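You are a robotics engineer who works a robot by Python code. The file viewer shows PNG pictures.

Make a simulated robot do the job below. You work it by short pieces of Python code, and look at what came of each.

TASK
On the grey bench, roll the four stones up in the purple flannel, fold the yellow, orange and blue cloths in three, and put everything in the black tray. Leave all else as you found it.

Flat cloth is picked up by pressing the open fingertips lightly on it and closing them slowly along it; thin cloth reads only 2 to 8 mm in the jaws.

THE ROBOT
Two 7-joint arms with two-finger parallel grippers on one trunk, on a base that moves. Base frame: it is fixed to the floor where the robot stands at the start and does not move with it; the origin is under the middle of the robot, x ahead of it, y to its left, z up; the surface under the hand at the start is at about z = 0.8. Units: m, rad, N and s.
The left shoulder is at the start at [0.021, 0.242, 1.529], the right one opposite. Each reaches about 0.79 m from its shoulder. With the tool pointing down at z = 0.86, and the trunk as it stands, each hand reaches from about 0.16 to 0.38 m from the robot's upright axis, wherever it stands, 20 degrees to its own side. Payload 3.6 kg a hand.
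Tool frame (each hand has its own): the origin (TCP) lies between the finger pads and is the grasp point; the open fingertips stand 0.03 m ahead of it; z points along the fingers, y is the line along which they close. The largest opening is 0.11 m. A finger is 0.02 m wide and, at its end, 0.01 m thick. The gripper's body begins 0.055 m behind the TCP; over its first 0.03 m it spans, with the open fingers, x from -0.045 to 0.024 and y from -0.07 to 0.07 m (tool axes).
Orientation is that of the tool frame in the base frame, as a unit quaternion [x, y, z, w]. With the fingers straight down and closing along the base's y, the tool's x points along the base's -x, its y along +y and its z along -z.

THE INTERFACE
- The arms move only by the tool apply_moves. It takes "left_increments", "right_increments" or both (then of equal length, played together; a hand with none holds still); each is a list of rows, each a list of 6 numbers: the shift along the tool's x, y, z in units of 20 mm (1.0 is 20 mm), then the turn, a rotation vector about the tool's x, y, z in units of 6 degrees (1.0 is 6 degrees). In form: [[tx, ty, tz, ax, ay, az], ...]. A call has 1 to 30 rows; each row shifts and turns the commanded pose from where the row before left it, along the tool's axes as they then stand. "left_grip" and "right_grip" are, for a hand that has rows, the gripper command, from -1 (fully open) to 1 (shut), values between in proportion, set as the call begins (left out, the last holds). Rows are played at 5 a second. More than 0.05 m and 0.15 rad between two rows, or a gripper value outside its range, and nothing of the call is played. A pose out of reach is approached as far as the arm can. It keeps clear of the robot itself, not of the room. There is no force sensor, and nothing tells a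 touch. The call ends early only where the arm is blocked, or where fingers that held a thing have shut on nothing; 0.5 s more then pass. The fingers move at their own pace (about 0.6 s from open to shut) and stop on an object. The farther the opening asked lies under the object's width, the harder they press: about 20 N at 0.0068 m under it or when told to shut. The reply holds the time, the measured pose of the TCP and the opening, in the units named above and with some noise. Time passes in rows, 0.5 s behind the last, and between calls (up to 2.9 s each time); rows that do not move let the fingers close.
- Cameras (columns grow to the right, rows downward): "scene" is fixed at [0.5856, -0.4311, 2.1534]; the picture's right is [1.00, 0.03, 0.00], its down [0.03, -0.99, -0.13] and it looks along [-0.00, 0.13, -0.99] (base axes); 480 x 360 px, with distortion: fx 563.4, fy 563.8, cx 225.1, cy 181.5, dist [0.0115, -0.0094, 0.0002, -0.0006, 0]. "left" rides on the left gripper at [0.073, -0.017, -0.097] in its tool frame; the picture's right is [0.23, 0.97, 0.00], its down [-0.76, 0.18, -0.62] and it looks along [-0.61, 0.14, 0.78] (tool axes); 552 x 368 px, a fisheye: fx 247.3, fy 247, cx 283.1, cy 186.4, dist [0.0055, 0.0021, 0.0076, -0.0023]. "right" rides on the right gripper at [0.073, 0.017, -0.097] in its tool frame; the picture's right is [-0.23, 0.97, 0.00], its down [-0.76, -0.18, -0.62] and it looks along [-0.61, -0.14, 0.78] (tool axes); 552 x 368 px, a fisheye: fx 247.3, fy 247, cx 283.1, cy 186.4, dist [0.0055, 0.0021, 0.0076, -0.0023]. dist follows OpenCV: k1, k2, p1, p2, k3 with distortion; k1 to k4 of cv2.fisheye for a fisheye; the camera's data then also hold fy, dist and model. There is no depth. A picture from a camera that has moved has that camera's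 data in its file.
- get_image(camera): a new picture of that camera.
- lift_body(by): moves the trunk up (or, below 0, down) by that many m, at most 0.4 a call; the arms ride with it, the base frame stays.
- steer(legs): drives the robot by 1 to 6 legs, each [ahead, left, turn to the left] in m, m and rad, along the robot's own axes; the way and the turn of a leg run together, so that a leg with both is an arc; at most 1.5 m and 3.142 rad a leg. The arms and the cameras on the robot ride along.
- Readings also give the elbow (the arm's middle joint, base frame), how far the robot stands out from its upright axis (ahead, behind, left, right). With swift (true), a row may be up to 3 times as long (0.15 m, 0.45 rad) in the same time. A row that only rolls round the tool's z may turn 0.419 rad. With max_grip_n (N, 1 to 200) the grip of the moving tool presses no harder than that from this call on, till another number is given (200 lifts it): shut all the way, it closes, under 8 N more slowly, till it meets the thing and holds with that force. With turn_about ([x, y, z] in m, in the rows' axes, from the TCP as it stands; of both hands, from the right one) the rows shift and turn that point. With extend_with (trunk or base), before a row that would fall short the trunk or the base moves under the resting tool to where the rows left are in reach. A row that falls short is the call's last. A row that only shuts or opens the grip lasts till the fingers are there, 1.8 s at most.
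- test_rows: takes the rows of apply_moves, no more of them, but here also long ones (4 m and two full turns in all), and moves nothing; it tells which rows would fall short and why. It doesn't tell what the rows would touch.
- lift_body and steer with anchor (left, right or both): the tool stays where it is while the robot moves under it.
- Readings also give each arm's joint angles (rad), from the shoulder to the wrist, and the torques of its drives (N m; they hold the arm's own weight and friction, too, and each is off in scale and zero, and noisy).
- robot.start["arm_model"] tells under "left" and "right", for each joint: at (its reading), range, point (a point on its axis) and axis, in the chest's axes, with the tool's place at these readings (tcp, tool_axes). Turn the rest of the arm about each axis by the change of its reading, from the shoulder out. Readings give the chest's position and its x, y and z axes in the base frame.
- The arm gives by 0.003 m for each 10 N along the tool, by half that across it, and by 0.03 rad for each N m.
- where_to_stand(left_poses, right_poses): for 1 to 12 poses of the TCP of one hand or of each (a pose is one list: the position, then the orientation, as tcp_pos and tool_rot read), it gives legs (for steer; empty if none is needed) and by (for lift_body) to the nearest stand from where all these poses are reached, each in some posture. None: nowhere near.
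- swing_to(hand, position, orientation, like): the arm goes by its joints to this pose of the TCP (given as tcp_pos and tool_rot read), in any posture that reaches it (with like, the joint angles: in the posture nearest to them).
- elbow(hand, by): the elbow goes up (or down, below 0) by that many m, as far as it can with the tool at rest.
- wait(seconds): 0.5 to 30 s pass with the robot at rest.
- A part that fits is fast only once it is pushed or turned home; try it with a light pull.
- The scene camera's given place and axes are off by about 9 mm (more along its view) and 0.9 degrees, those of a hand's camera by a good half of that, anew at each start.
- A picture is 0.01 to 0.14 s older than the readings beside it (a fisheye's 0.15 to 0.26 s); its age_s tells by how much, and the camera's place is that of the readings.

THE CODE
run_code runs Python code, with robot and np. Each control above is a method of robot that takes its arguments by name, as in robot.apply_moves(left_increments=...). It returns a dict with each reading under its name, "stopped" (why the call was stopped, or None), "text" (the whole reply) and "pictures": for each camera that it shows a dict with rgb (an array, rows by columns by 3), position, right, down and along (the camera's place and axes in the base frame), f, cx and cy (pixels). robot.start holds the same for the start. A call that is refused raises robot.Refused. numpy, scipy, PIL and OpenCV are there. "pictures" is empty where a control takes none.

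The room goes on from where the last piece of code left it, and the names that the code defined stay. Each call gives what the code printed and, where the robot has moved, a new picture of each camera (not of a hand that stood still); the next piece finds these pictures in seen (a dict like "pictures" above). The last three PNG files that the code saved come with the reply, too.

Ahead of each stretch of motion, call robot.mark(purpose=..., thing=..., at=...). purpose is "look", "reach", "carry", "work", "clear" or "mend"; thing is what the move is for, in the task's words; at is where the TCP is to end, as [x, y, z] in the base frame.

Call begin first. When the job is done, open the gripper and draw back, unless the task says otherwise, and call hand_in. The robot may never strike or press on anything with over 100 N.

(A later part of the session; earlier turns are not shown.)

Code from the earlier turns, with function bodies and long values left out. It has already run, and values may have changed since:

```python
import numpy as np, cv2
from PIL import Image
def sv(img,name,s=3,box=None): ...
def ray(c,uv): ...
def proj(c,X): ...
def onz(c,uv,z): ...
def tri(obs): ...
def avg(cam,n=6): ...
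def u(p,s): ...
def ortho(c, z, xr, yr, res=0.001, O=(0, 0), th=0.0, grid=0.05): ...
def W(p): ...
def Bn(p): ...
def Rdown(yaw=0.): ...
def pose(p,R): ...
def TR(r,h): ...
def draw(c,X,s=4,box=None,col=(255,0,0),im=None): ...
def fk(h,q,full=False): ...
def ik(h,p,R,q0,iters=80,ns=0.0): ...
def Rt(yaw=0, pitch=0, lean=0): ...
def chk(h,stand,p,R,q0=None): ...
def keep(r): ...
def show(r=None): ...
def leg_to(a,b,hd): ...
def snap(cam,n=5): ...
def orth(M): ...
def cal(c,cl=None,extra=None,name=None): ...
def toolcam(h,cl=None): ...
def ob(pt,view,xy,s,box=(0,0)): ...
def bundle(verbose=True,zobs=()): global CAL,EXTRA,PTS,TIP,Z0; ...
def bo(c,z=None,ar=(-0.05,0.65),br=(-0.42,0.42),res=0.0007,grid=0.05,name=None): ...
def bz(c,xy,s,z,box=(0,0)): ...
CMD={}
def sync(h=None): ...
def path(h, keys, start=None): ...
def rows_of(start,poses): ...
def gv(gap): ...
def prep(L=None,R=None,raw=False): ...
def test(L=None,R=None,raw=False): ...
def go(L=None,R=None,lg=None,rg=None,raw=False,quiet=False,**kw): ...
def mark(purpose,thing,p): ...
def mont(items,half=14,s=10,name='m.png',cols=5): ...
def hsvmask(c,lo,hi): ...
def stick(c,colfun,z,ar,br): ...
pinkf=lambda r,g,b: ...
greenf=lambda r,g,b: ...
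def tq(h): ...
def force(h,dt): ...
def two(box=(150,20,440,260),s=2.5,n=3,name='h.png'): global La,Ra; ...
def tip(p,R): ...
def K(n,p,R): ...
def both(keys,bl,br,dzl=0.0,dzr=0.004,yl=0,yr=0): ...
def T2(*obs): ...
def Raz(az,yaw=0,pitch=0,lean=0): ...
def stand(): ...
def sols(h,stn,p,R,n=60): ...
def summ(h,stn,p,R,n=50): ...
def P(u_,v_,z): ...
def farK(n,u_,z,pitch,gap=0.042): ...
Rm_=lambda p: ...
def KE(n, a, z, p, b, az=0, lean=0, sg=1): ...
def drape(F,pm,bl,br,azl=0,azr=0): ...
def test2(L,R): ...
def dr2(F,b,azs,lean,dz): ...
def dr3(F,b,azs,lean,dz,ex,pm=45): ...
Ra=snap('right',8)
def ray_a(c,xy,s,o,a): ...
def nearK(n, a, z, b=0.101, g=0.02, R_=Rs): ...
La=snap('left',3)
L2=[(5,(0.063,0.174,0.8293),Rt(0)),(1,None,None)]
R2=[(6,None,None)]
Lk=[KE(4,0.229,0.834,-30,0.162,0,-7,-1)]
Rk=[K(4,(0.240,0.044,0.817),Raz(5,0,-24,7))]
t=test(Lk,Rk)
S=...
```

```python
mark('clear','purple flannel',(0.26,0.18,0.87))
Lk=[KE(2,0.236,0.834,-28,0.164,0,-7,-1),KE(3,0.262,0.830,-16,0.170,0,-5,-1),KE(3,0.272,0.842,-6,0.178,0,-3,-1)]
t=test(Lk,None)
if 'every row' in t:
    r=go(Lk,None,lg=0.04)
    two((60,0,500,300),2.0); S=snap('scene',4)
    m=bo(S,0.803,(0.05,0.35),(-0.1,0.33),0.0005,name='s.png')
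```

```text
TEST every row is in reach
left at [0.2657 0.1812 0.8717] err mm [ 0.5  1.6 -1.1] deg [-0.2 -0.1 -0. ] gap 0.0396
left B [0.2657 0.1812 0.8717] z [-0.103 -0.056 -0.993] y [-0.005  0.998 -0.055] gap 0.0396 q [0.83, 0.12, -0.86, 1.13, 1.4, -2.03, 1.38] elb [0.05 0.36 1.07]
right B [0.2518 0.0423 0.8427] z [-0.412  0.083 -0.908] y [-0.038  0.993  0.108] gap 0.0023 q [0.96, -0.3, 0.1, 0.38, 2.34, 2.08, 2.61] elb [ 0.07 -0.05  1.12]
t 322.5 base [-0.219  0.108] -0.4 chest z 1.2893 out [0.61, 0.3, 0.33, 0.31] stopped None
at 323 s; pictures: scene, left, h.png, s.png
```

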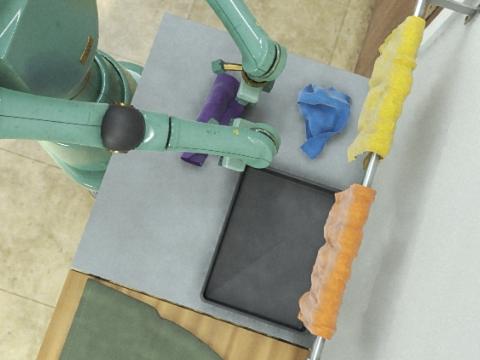

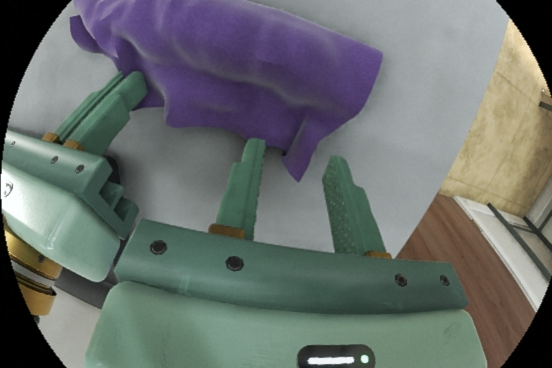

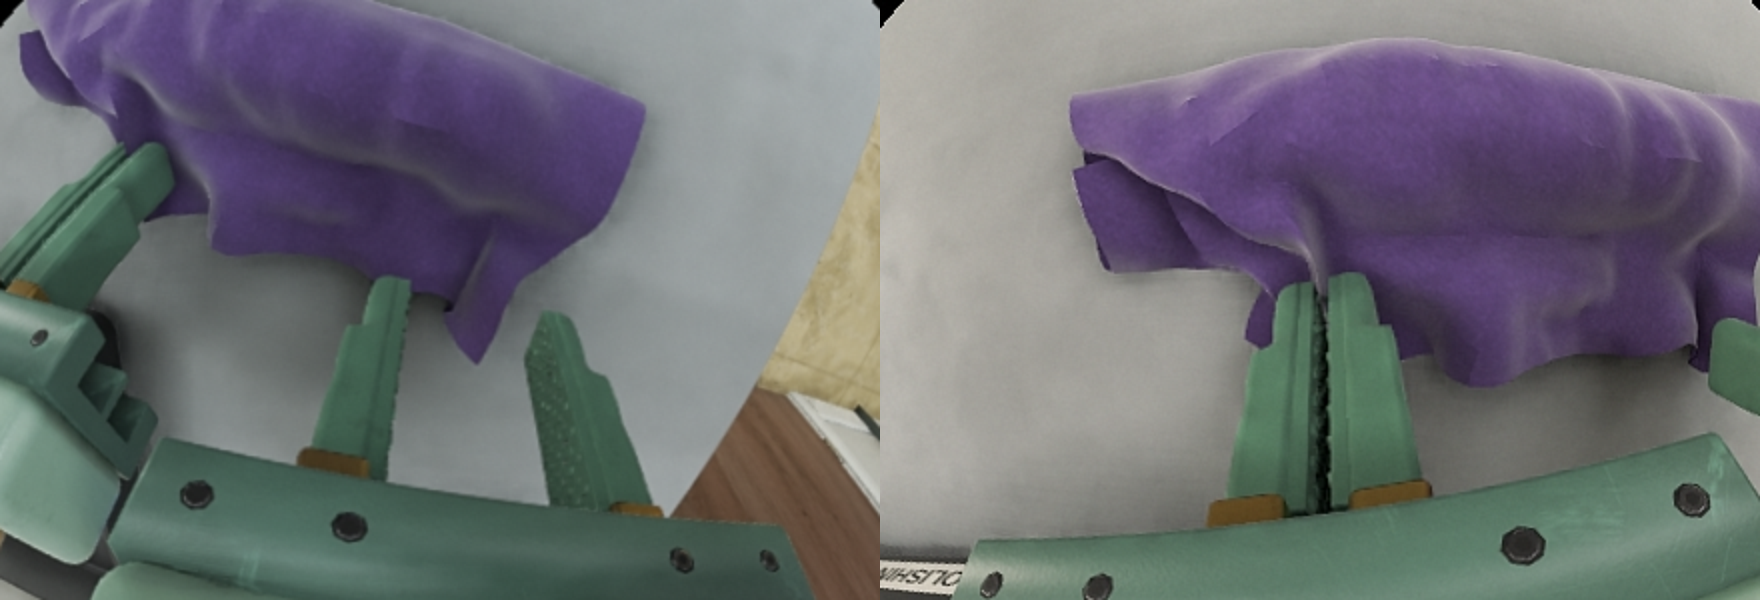

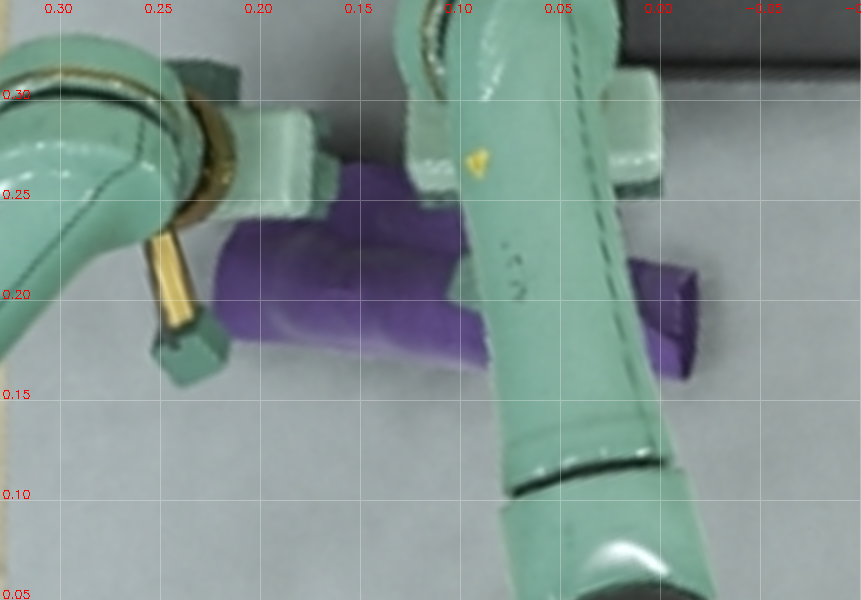

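```python
Rk=[K(2,(0.241,0.040,0.816),Raz(5,0,-22,6)),K(3,(0.240,0.034,0.852),Raz(10,0,-14,4)),K(7,(0.215,0.008,0.868),Raz(50,0,-3,2)),K(6,(0.196,-0.003,0.862),Rt(84))]
Lk=[(5,(0.250,0.190,0.885),Rt(-14,-3,-1)),(7,(0.222,0.203,0.893),Rt(-58)),(6,(0.206,0.203,0.889),Rt(-94))]
t=test(Lk,Rk)
if 'every row' in t:
    r=go(Lk,Rk,lg=0.075,rg=0.05)
    two((90,0,500,300),2.1); S=snap('scene',6)
    m=bo(S,0.803,(0.08,0.33),(-0.1,0.33),0.0005,name='s.png')
    m1=bo(La,0.812,(0.13,0.3),(0.06,0.26),0.00028,grid=0.02); m2=bo(Ra,0.812,(0.13,0.3),(-0.06,0.14),0.00028,grid=0.02)
    Image.fromarray(np.hstack([m1,m2])).save('l.png')
```

```text
TEST every row is in reach
left at [0.2067 0.205  0.8877] err mm [ 0.7  2.  -1.3] deg [-0.1  0.2  0. ] gap 0.0747
right at [ 0.1963 -0.0019  0.8903] err mm [ 0.3  1.1 -1.7] deg [-0.1 -0.2 -0. ] gap 0.0503
left B [0.2067 0.205  0.8877] z [-0.004 -0.002 -1.   ] y [ 0.998 -0.069 -0.004] gap 0.0747 q [0.74, 0.34, -1.01, 1.6, 1.46, -2.11, 0.04] elb [0.02 0.43 1.06]
right B [ 0.1963 -0.0019  0.8903] z [ 0.003 -0.003 -1.   ] y [-0.994  0.105 -0.003] gap 0.0503 q [0.46, 0.11, -0.56, 1.66, 2.48, 2.48, 1.31] elb [-0.04 -0.15  1.01]
t 326.5 base [-0.219  0.108] -0.4 chest z 1.2891 out [0.49, 0.3, 0.4, 0.33] stopped None
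at 327 s; pictures: scene, right, left, h.png, s.png, l.png
```

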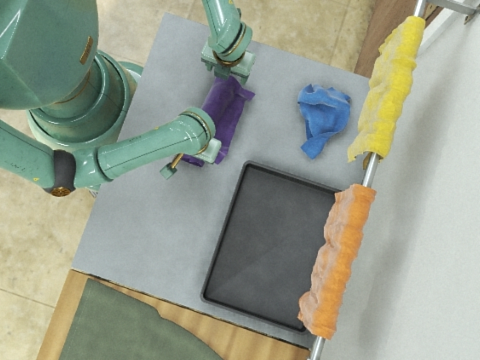

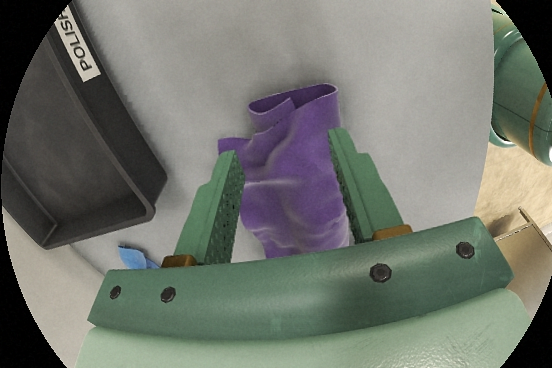

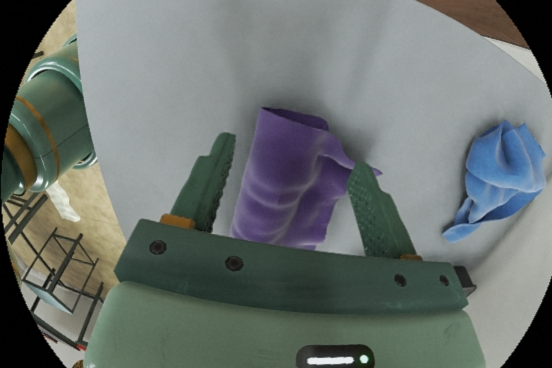

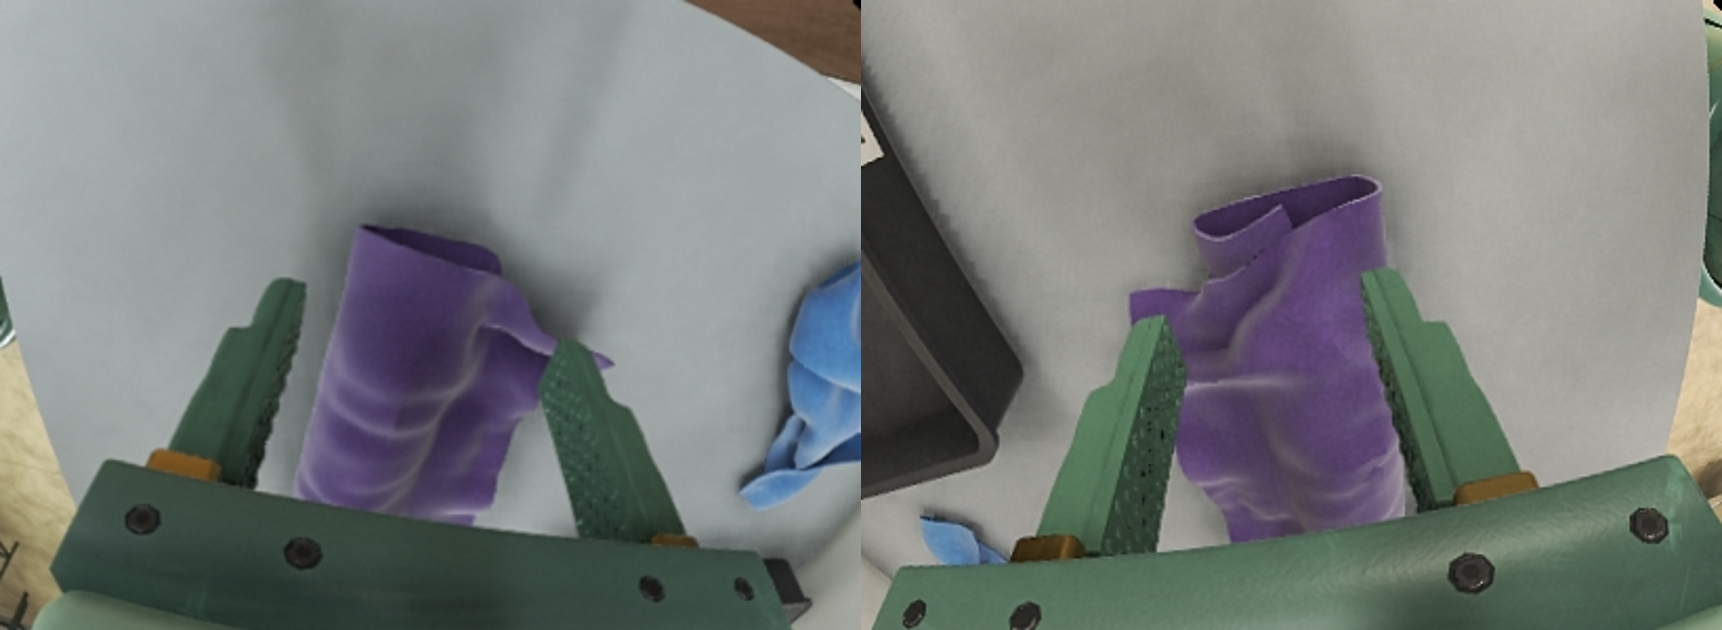

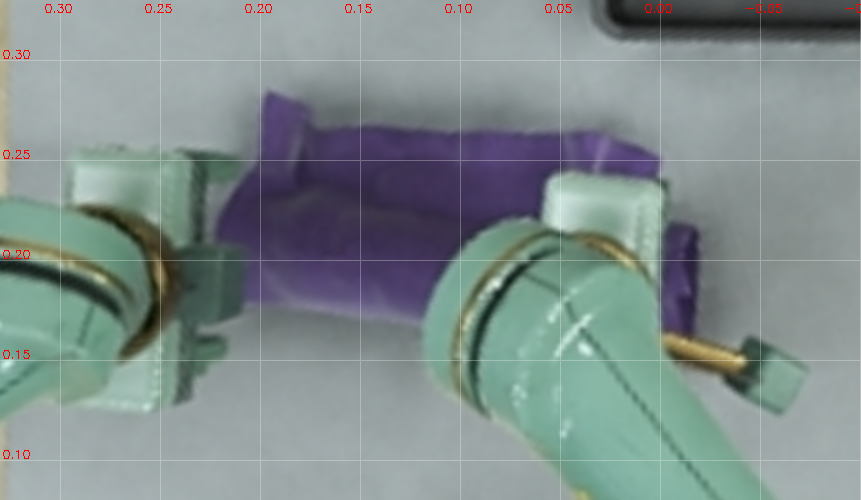

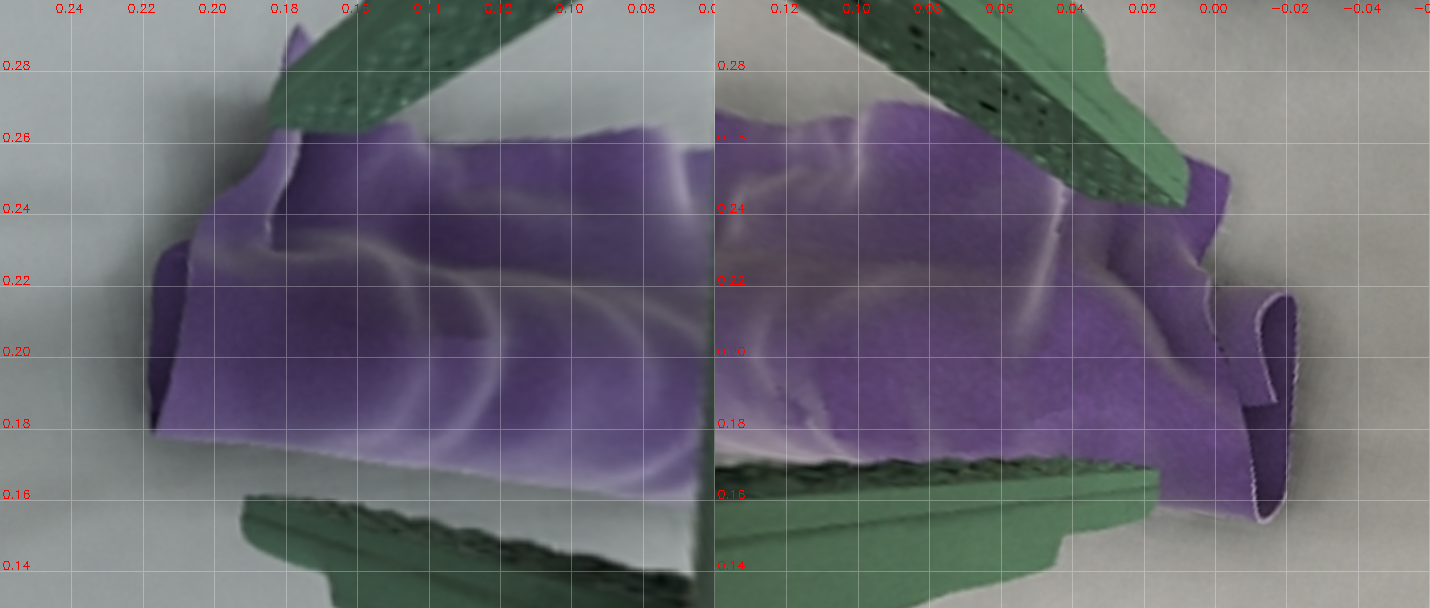

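```python
RL=Rt(-95); RR=Rt(85)
L1=[(2,(0.206,0.2035,0.872),RL),(4,(0.2055,0.203,0.8305),RL)]; R1=[(2,(0.189,-0.003,0.876),RR),(4,(0.1875,-0.004,0.8352),RR)]
t=test(L1,R1)
if 'every row' in t:
    mark('reach','purple flannel roll, both ends',(0.2055,0.203,0.8305))
    r=go(L1,R1,lg=0.068,rg=0.076,quiet=True)
    two((90,0,500,300),2.1,name='h0.png')
    r=go([(6,(0.2045,0.198,0.8305),RL),(2,None,None)],[(6,(0.1885,0.001,0.8352),RR),(2,None,None)],lg=0,rg=0,max_grip_n=7.5,quiet=True)
    two((90,0,500,300),2.1); S=snap('scene',6)
    m=bo(S,0.803,(0.08,0.33),(-0.1,0.33),0.0005,name='s.png')
```

```text
TEST every row is in reach
left at [0.2065 0.2048 0.8307] err mm [1.  1.8 0.2] deg [-0.1 -0.1  0.2] gap 0.0677
right at [ 0.1871 -0.0034  0.8336] err mm [-0.4  0.6 -1.6] deg [-0.1 -0.2 -0.4] gap 0.0763
left at [0.206  0.2011 0.8314] err mm [1.5 3.1 0.9] deg [ 0.5 -0.3 -0.1] gap 0.0068
right at [0.188  0.0001 0.8339] err mm [-0.5 -0.9 -1.3] deg [-0.1 -0.2 -0.2] gap 0.0061
at 335 s; pictures: scene, right, left, h0.png, h.png, s.png
```

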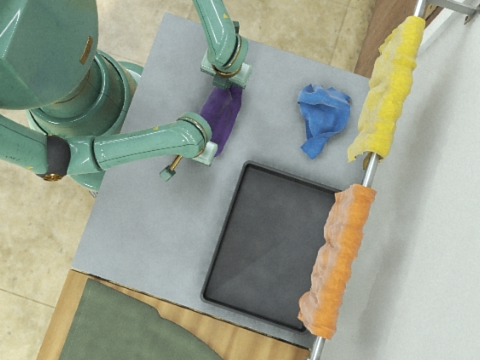

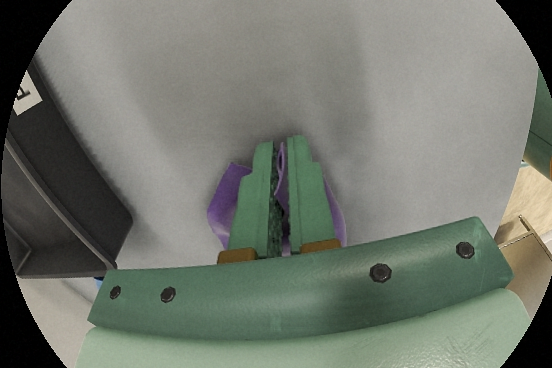

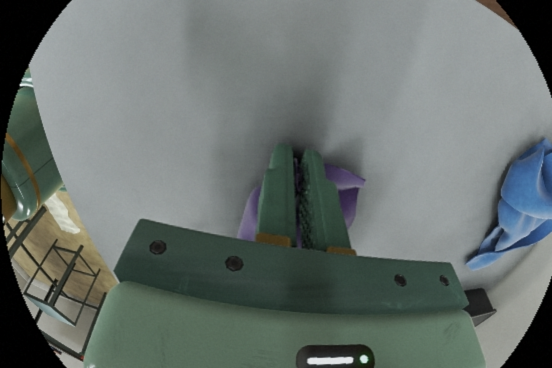

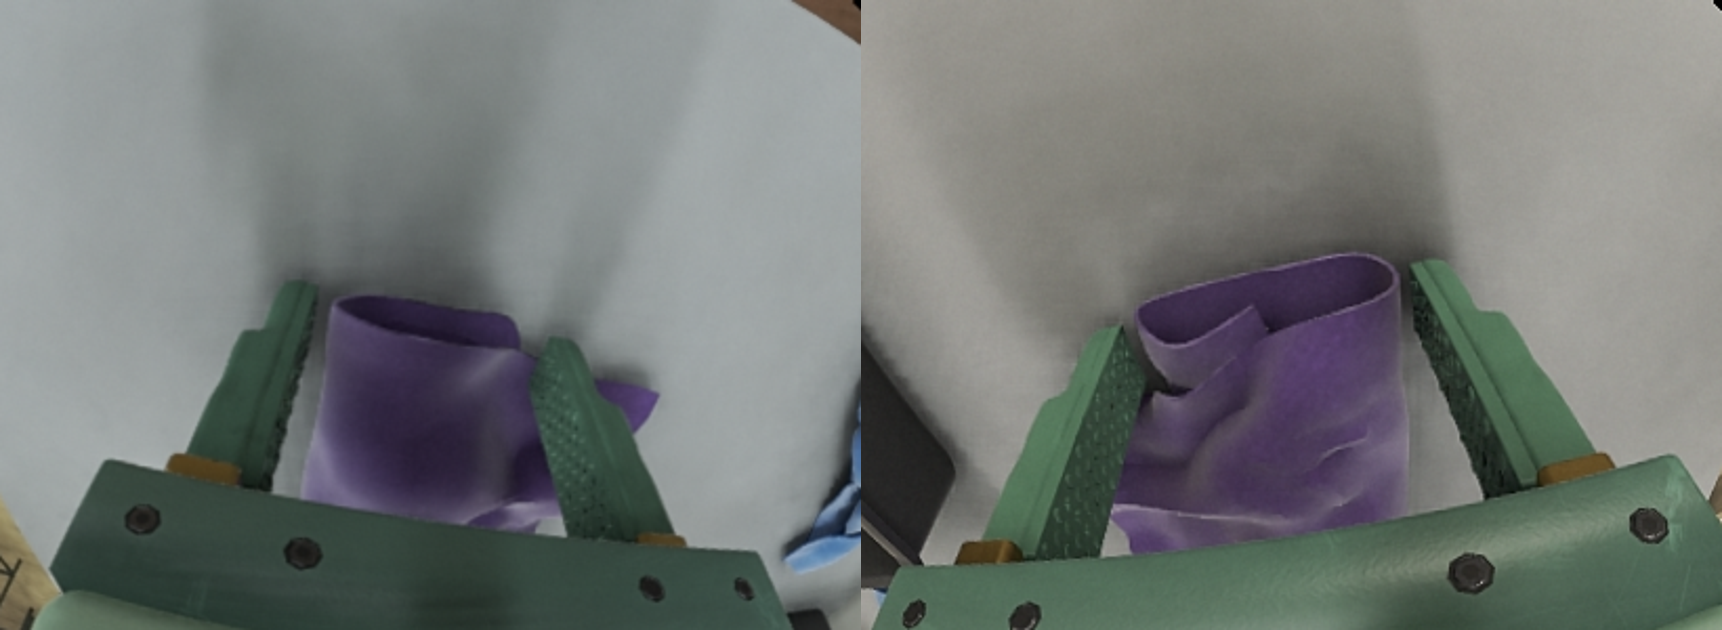

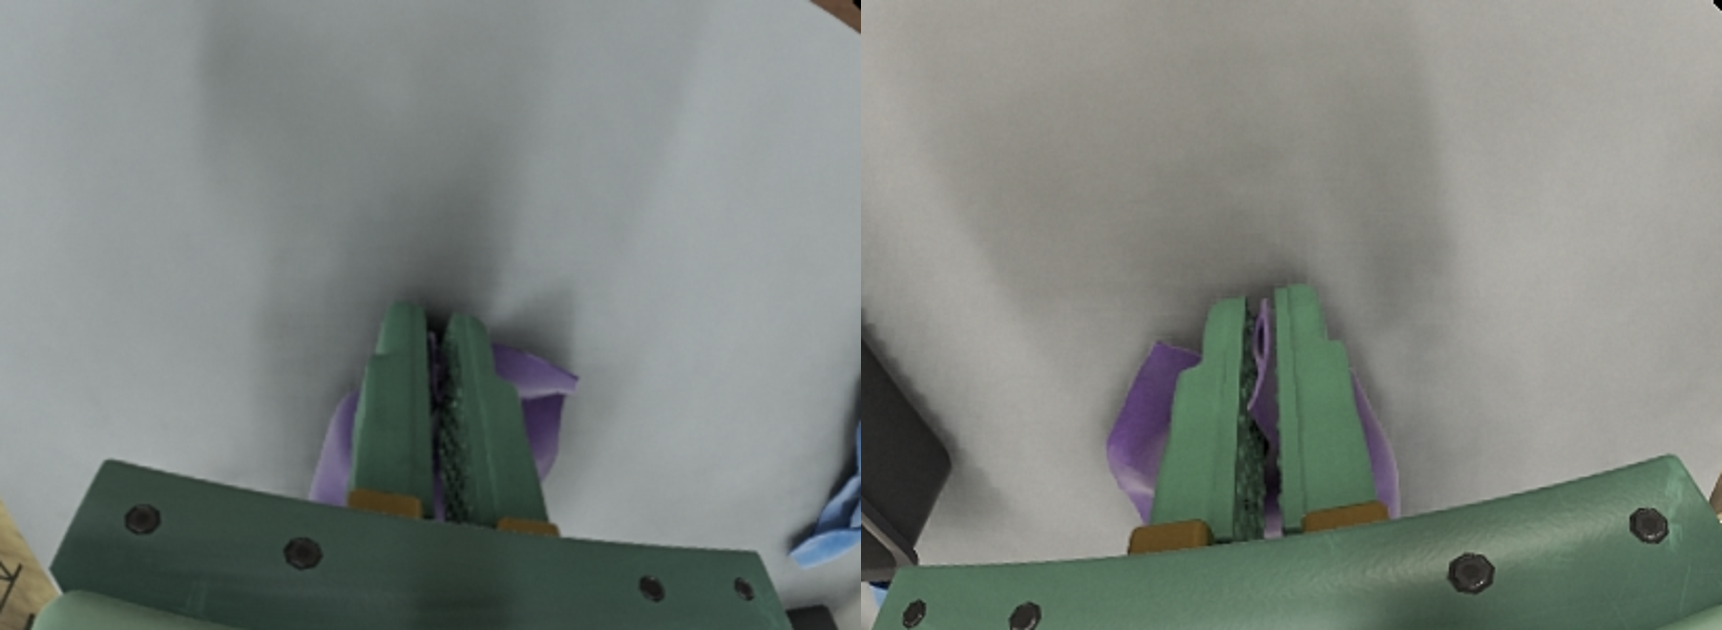

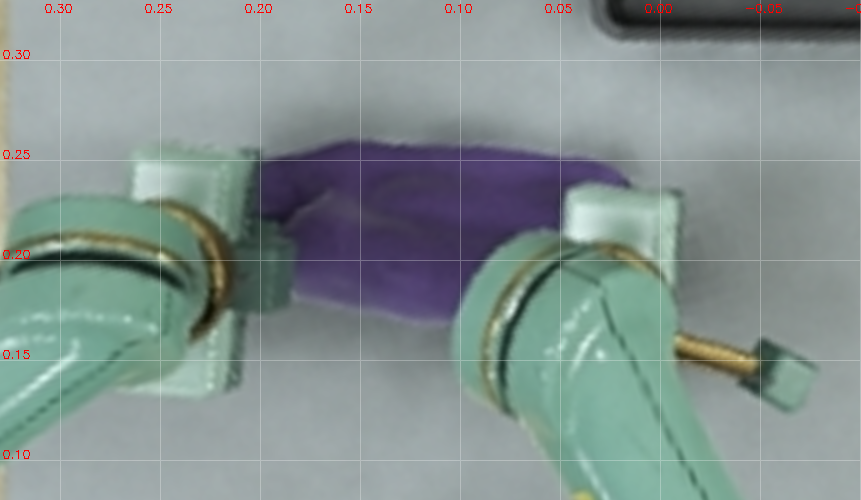

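```python
show()
mark('work','purple flannel roll, onto its tail',(0.265,0.24,0.832))
pl=CMD['left'][0].copy(); pr=CMD['right'][0].copy()
r=go([(2,None,None),(4,pl+[0,0.001,0.020],RL)],[(2,None,None),(4,pr+[0,0.0,0.020],RR)],lg=0,rg=0,max_grip_n=25,quiet=True)
two((90,0,500,300),2.1); S=snap('scene',6)
m=bo(S,0.803,(0.08,0.33),(-0.1,0.33),0.0005,name='s.png')
```

```text
left B [0.206  0.2011 0.8314] z [ 0.005  0.009 -1.   ] y [ 0.996 -0.089  0.004] gap 0.0068 q [0.67, 0.29, -1.01, 1.44, 1.26, -1.92, -0.15] elb [0.01 0.41 1.04]
right B [0.188  0.0001 0.8339] z [ 0.003 -0.003 -1.   ] y [-0.996  0.091 -0.003] gap 0.0061 q [0.35, 0.02, -0.48, 1.54, 2.5, 2.21, 1.35] elb [-0.07 -0.13  1.  ]
t 334.9 base [-0.219  0.108] -0.4 chest z 1.2894 out [0.49, 0.3, 0.38, 0.3] stopped None
left at [0.205  0.2009 0.8486] err mm [ 0.5  1.9 -1.9] deg [ 0.4 -0.  -0.1] gap 0.0068
right at [0.189  0.001  0.8538] err mm [ 0.5 -0.  -1.4] deg [-0.1  0.1 -0.1] gap 0.0051
at 337 s; pictures: scene, right, left, h.png, s.png
```

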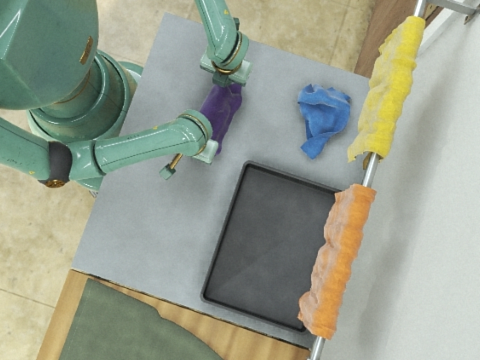

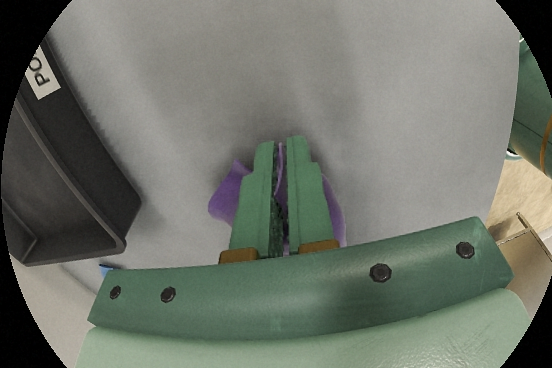

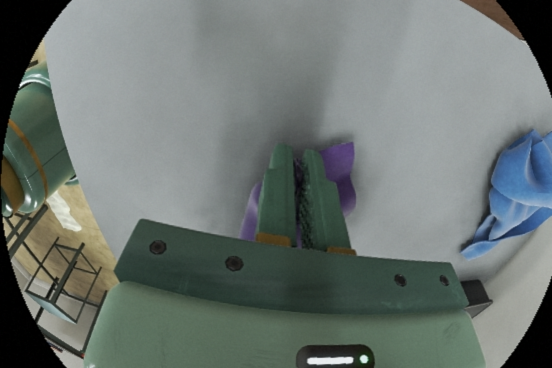

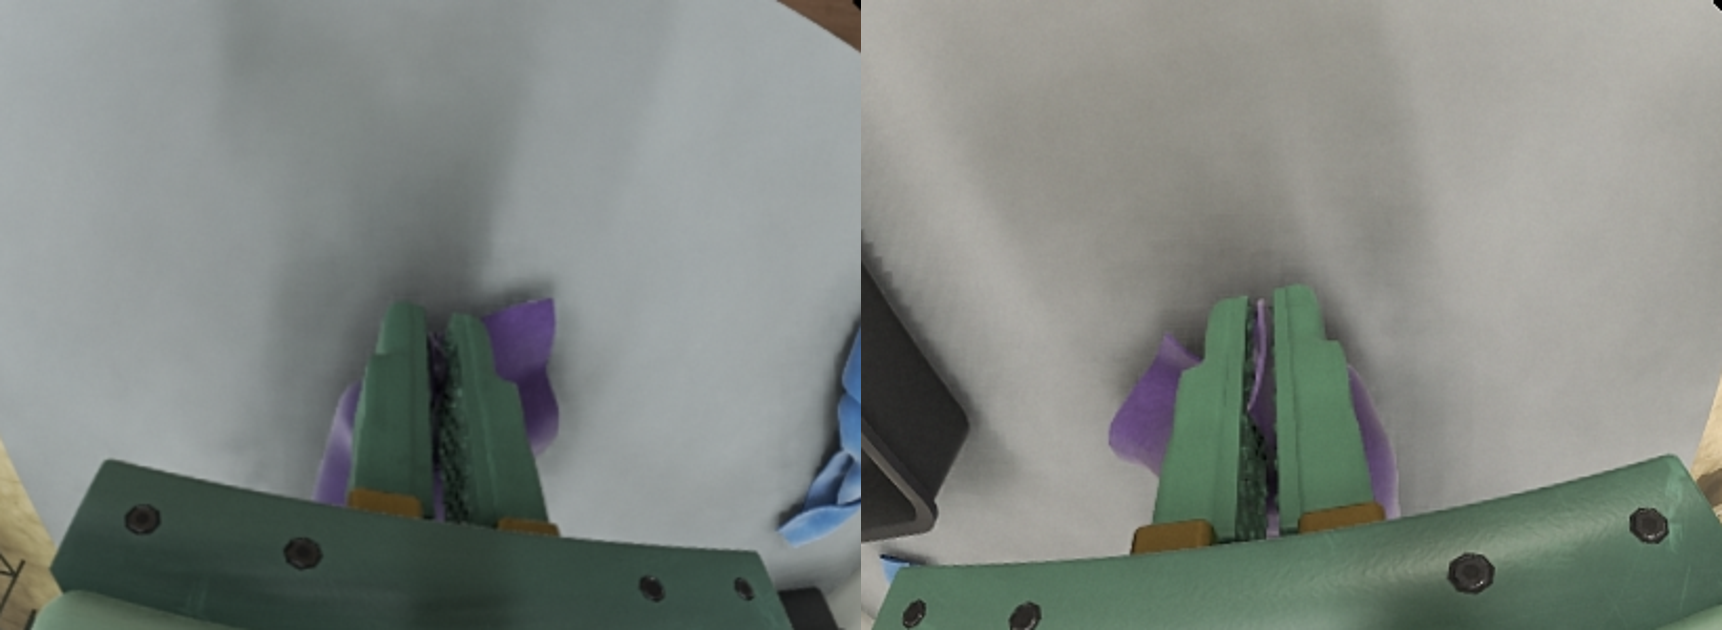

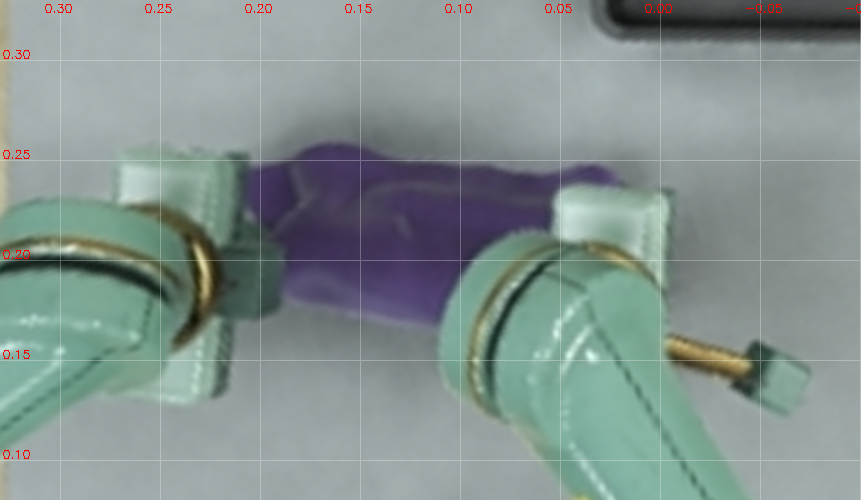

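```python
def EK(n,a,b,z,az,pitch,hand):
    R_=Raz(az,-90 if hand=='l' else 90,pitch); c=np.array([a,b,z])   # c: 12 mm up from the fingertips
    return (n,c-0.018*R_[:,2],R_)
zl,zr=0.8125,0.8172
Lk=[EK(4,0.2065,0.1995,zl+0.026,-5,-18,'l'),EK(5,0.236,0.200,zl+0.020,-4,-18,'l')]
Rk=[EK(4,0.1905,0.0012,zr+0.026,-5,-18,'r'),EK(5,0.2235,0.0012,zr+0.020,-4,-18,'r')]
Lk2=[EK(4,0.252,0.200,zl+0.006,-3,-10,'l'),EK(3,0.254,0.200,zl+0.002,-3,0,'l')]
Rk2=[EK(4,0.242,0.0012,zr+0.006,-3,-10,'r'),EK(3,0.244,0.0012,zr+0.002,-3,0,'r')]
t=test(Lk+Lk2,Rk+Rk2)
if 'every row' in t:
    r=go(Lk,Rk)
    two((90,0,500,300),2.1); S=snap('scene',6)
    m=bo(S,0.803,(0.1,0.35),(-0.1,0.33),0.0005,name='s.png')
```

```text
TEST every row is in reach
left at [0.2427 0.2012 0.8481] err mm [ 1.1  1.6 -1.5] deg [ 0.1  0.2 -0.3] gap 0.0068
right at [0.2293 0.0006 0.8524] err mm [ 0.3 -0.2 -1.9] deg [0.1 0.3 0.1] gap 0.0051
left B [0.2427 0.2012 0.8481] z [-0.312  0.025 -0.95 ] y [ 0.947 -0.07  -0.313] gap 0.0068 q [0.89, 0.09, -0.96, 0.92, 1.6, -2.13, -0.26] elb [0.06 0.35 1.09]
right B [0.2293 0.0006 0.8524] z [-0.313  0.022 -0.949] y [-0.947  0.065  0.314] gap 0.0051 q [0.67, -0.06, -0.41, 1.05, 2.5, 2.47, 1.08] elb [ 0.02 -0.1   1.05]
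t 338.9 base [-0.219  0.108] -0.4 chest z 1.2891 out [0.58, 0.3, 0.32, 0.3] stopped None
at 339 s; pictures: scene, right, left, h.png, s.png
```

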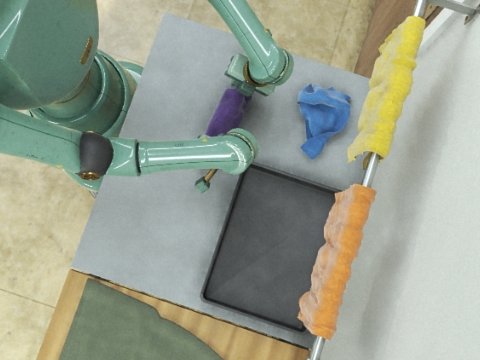

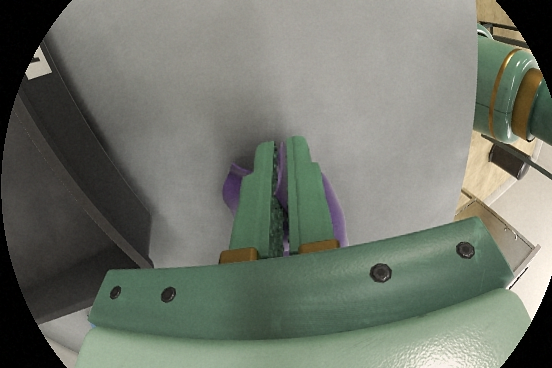

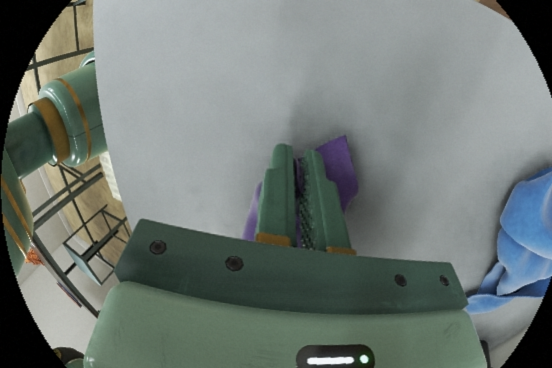

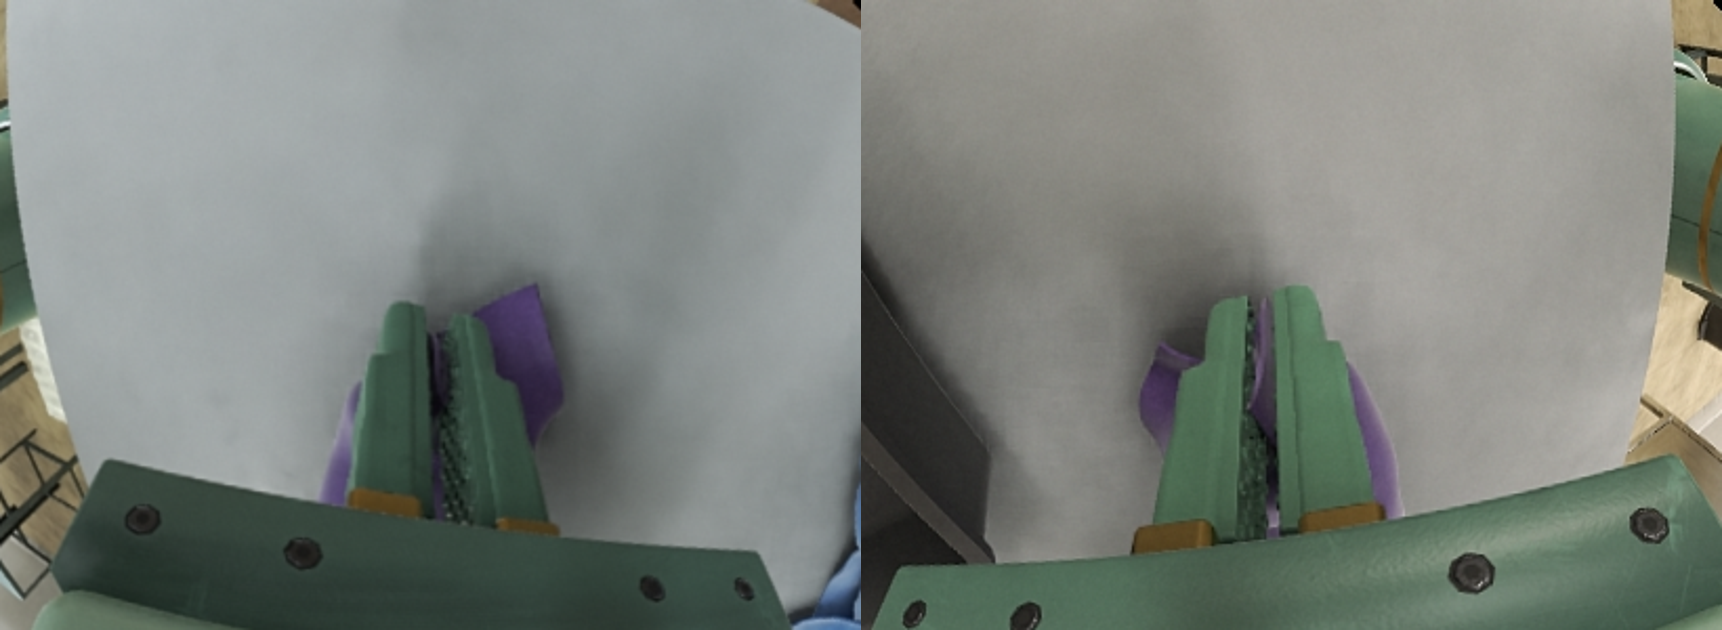

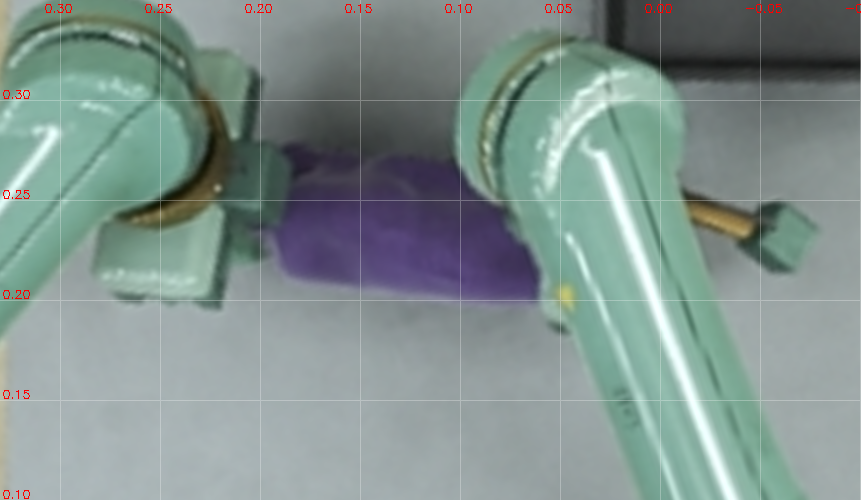

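```python
La=snap('left',6);Ra=snap('right',6);S=snap('scene',12)
sv(La['rgb'],'l3.png',7,(240,115,380,250)); sv(Ra['rgb'],'r3.png',7,(205,115,360,260))
m=bo(S,0.82,(0.17,0.31),(0.02,0.23),0.0002,grid=0.02,name='s.png')
for z in(0.801,0.81,0.82):
    print(z,bz(La,[(345,137)],1,z).round(4),bz(La,[(358,190)],1,z).round(4),bz(Ra,[(232,165)],1,z).round(4),bz(Ra,[(223,192)],1,z).round(4))
```

```text
0.801 [[0.2573 0.2177 0.801 ]] [[0.2778 0.1827 0.801 ]] [[0.2514 0.0078 0.801 ]] [[0.2654 0.0238 0.801 ]]
0.81 [[0.2572 0.2213 0.81  ]] [[0.2765 0.1884 0.81  ]] [[0.2506 0.0031 0.81  ]] [[0.2637 0.0181 0.81  ]]
0.82 [[0.257  0.2252 0.82  ]] [[0.2749 0.1947 0.82  ]] [[ 0.2496 -0.0021  0.82  ]] [[0.2618 0.0118 0.82  ]]
at 339 s; pictures: l3.png, r3.png, s.png
```

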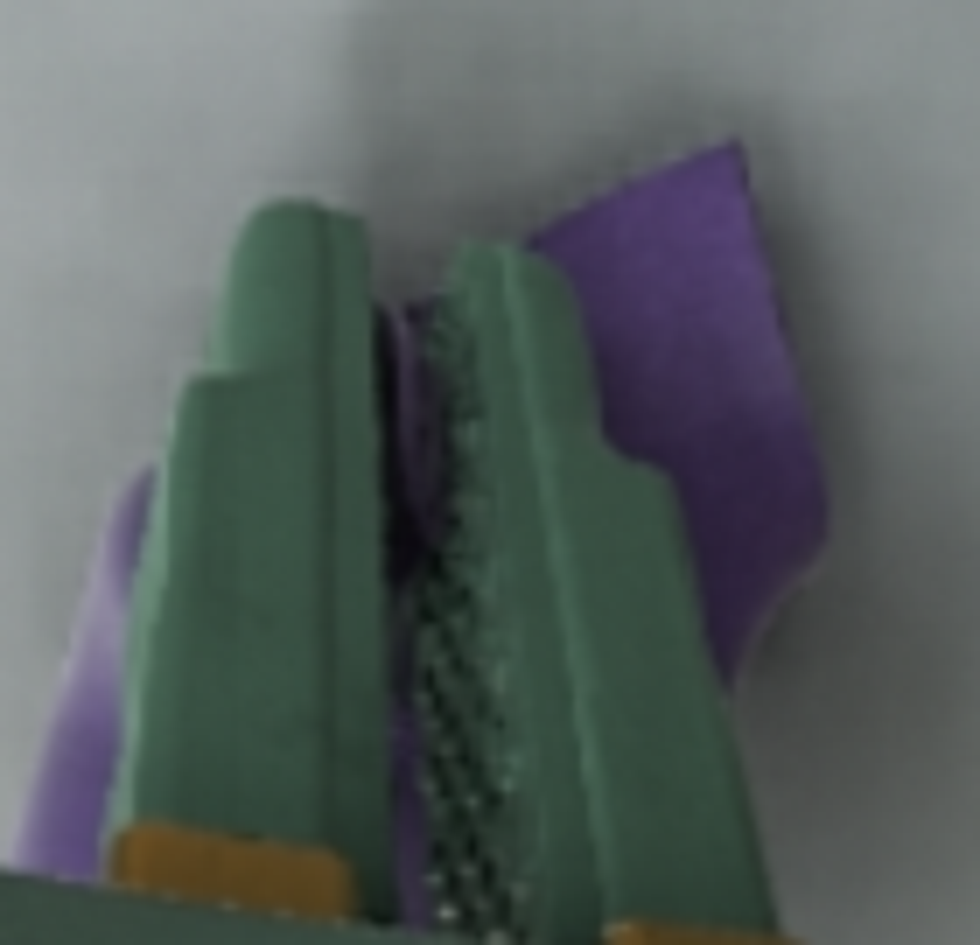

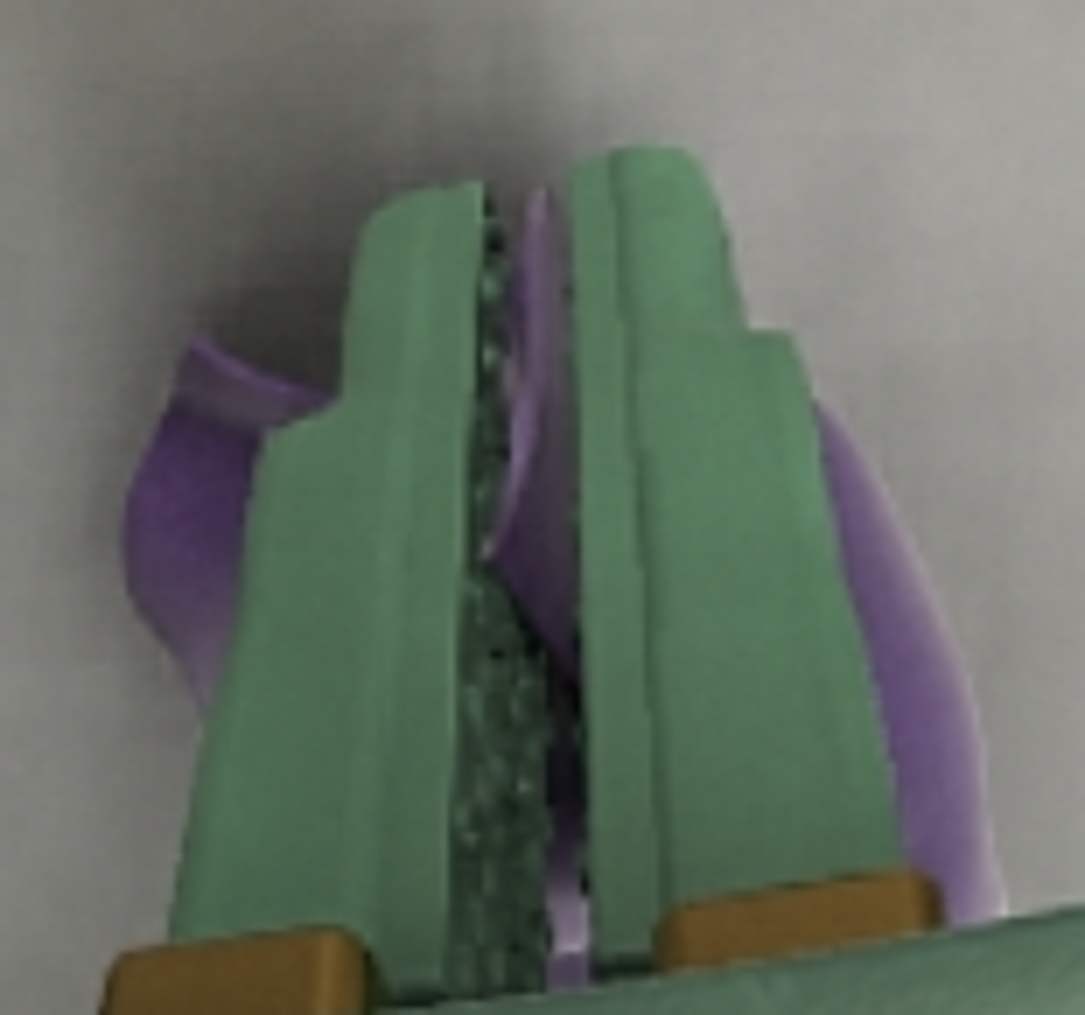

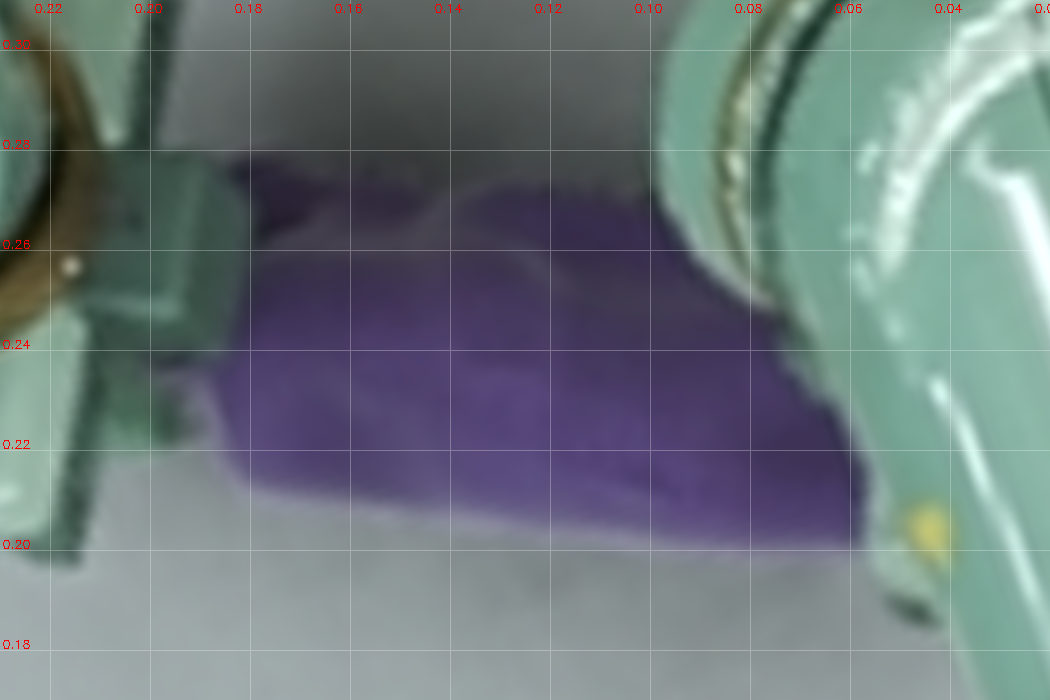

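```python
def seg(keys,db=0.0):
    return [EK(n,a+0.006,0.200+db,zl+dz,-3,p,'l') for n,a,dz,p in keys],[EK(n,a-0.005,0.0012+db,zr+dz,-3,p,'r') for n,a,dz,p in keys]
for a0,pm in[(0.13,-45),(0.10,-45),(0.10,-50),(0.08,-50)]:
    Lk,Rk=seg([(4,0.19,0.038,-26),(5,a0,0.045,pm),(4,a0+0.02,0.018,pm),(5,a0+0.06,0.006,-25),(6,0.245,0.002,0)])
    print(a0,pm); t=test(Lk,Rk)
```

```text
0.13 -45
TEST right hand would fall short: row 8, 9 (row 8: joint 5, 6 at its end (1 is at the shoulder); short by 0.011 m and 0.07 rad; another posture of the arm reaches the last pose; with extend_with the robot looks for a place from which the rows are in reach)
0.1 -45
TEST right hand would fall short: row 7, 8, 9 (row 7: joint 5, 6 at its end (1 is at the shoulder); short by 0.007 m and 0.035 rad; another posture of the arm reaches the last pose; with extend_with the robot looks for a place from which the rows are in reach)
0.1 -50
TEST right hand would fall short: row 7, 8, 9 (row 7: joint 5, 6 at its end (1 is at the shoulder); short by 0.012 m and 0.052 rad; another posture of the arm reaches the last pose; with extend_with the robot looks for a place from which the rows are in reach)
0.08 -50
TEST right hand would fall short: row 7, 8, 9 (row 7: joint 5, 6 at its end (1 is at the shoulder); short by 0.019 m and 0.07 rad; another posture of the arm reaches the last pose; with extend_with the robot looks for a place from which the rows are in reach)
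at 339 s; pictures: scene
```

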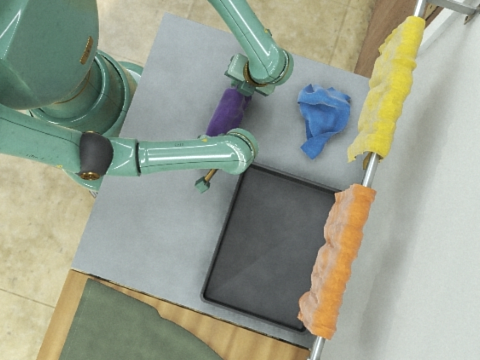

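```python
print([j['range'] for j in robot.start['arm_model']['right']['joints']] if 'joints' in robot.start['arm_model']['right'] else list(robot.start['arm_model']['right'].keys()))
for a0,pm in[(0.15,-45),(0.165,-45),(0.15,-40),(0.13,-38),(0.17,-40)]:
    Lk,Rk=seg([(4,0.20,0.036,-26),(5,a0,0.040,pm),(4,a0+0.012,0.018,pm),(5,a0+0.045,0.006,-25),(6,0.245,0.002,0)])
    print(a0,pm); t=test(Lk,Rk)
```

```text
['at', 'range', 'point', 'axis', 'slides', 'tcp', 'tool_axes']
0.15 -45
TEST right hand would fall short: row 9 (row 9: joint 5, 6 at its end (1 is at the shoulder); short by 0.004 m and 0.017 rad; another posture of the arm reaches the last pose; with extend_with the robot looks for a place from which the rows are in reach)
0.165 -45
TEST left hand would fall short: row 12, 13 (row 12: the arm is stretched; short by 0.007 m and 0.0 rad; another posture of the arm reaches the last pose; with extend_with the robot looks for a place from which the rows are in reach)
0.15 -40
TEST every row is in reach
0.13 -38
TEST every row is in reach
0.17 -40
TEST every row is in reach
at 339 s; pictures: scene
```

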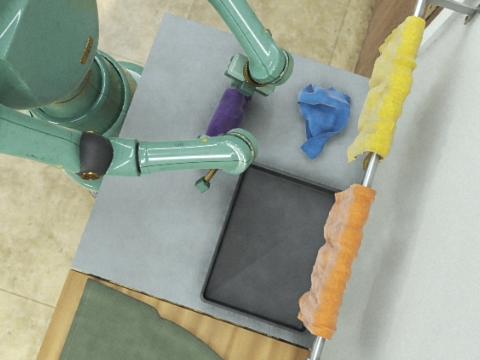

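```python
Lk,Rk=seg([(4,0.20,0.034,-26),(5,0.15,0.036,-43)])
t=test(Lk,Rk)
if 'every row' in t:
    r=go(Lk,Rk)
    two((120,40,440,300),2.6); S=snap('scene',8)
    m=bo(S,0.82,(0.06,0.28),(-0.06,0.28),0.0004,grid=0.02,name='s.png')
```

```text
TEST every row is in reach
left at [0.1689 0.2006 0.8608] err mm [ 0.7  1.2 -0.9] deg [ 0.1  0.  -0.2] gap 0.0069
right at [0.1575 0.     0.8648] err mm [ 0.3 -0.5 -1.6] deg [-0.1  0.1  0.1] gap 0.0049
left B [0.1689 0.2006 0.8608] z [-0.682  0.039 -0.731] y [ 0.73  -0.04  -0.683] gap 0.0069 q [0.91, 0.06, -1.07, 0.79, 2.22, -2.56, 0.09] elb [0.07 0.34 1.09]
right B [0.1575 0.     0.8648] z [-0.682  0.034 -0.73 ] y [-0.729  0.039  0.683] gap 0.0049 q [0.77, 0.09, -0.79, 0.95, 2.82, 2.88, 0.95] elb [ 0.04 -0.14  1.06]
t 341.3 base [-0.219  0.108] -0.4 chest z 1.2891 out [0.57, 0.3, 0.31, 0.33] stopped None
at 341 s; pictures: scene, right, left, h.png, s.png
```

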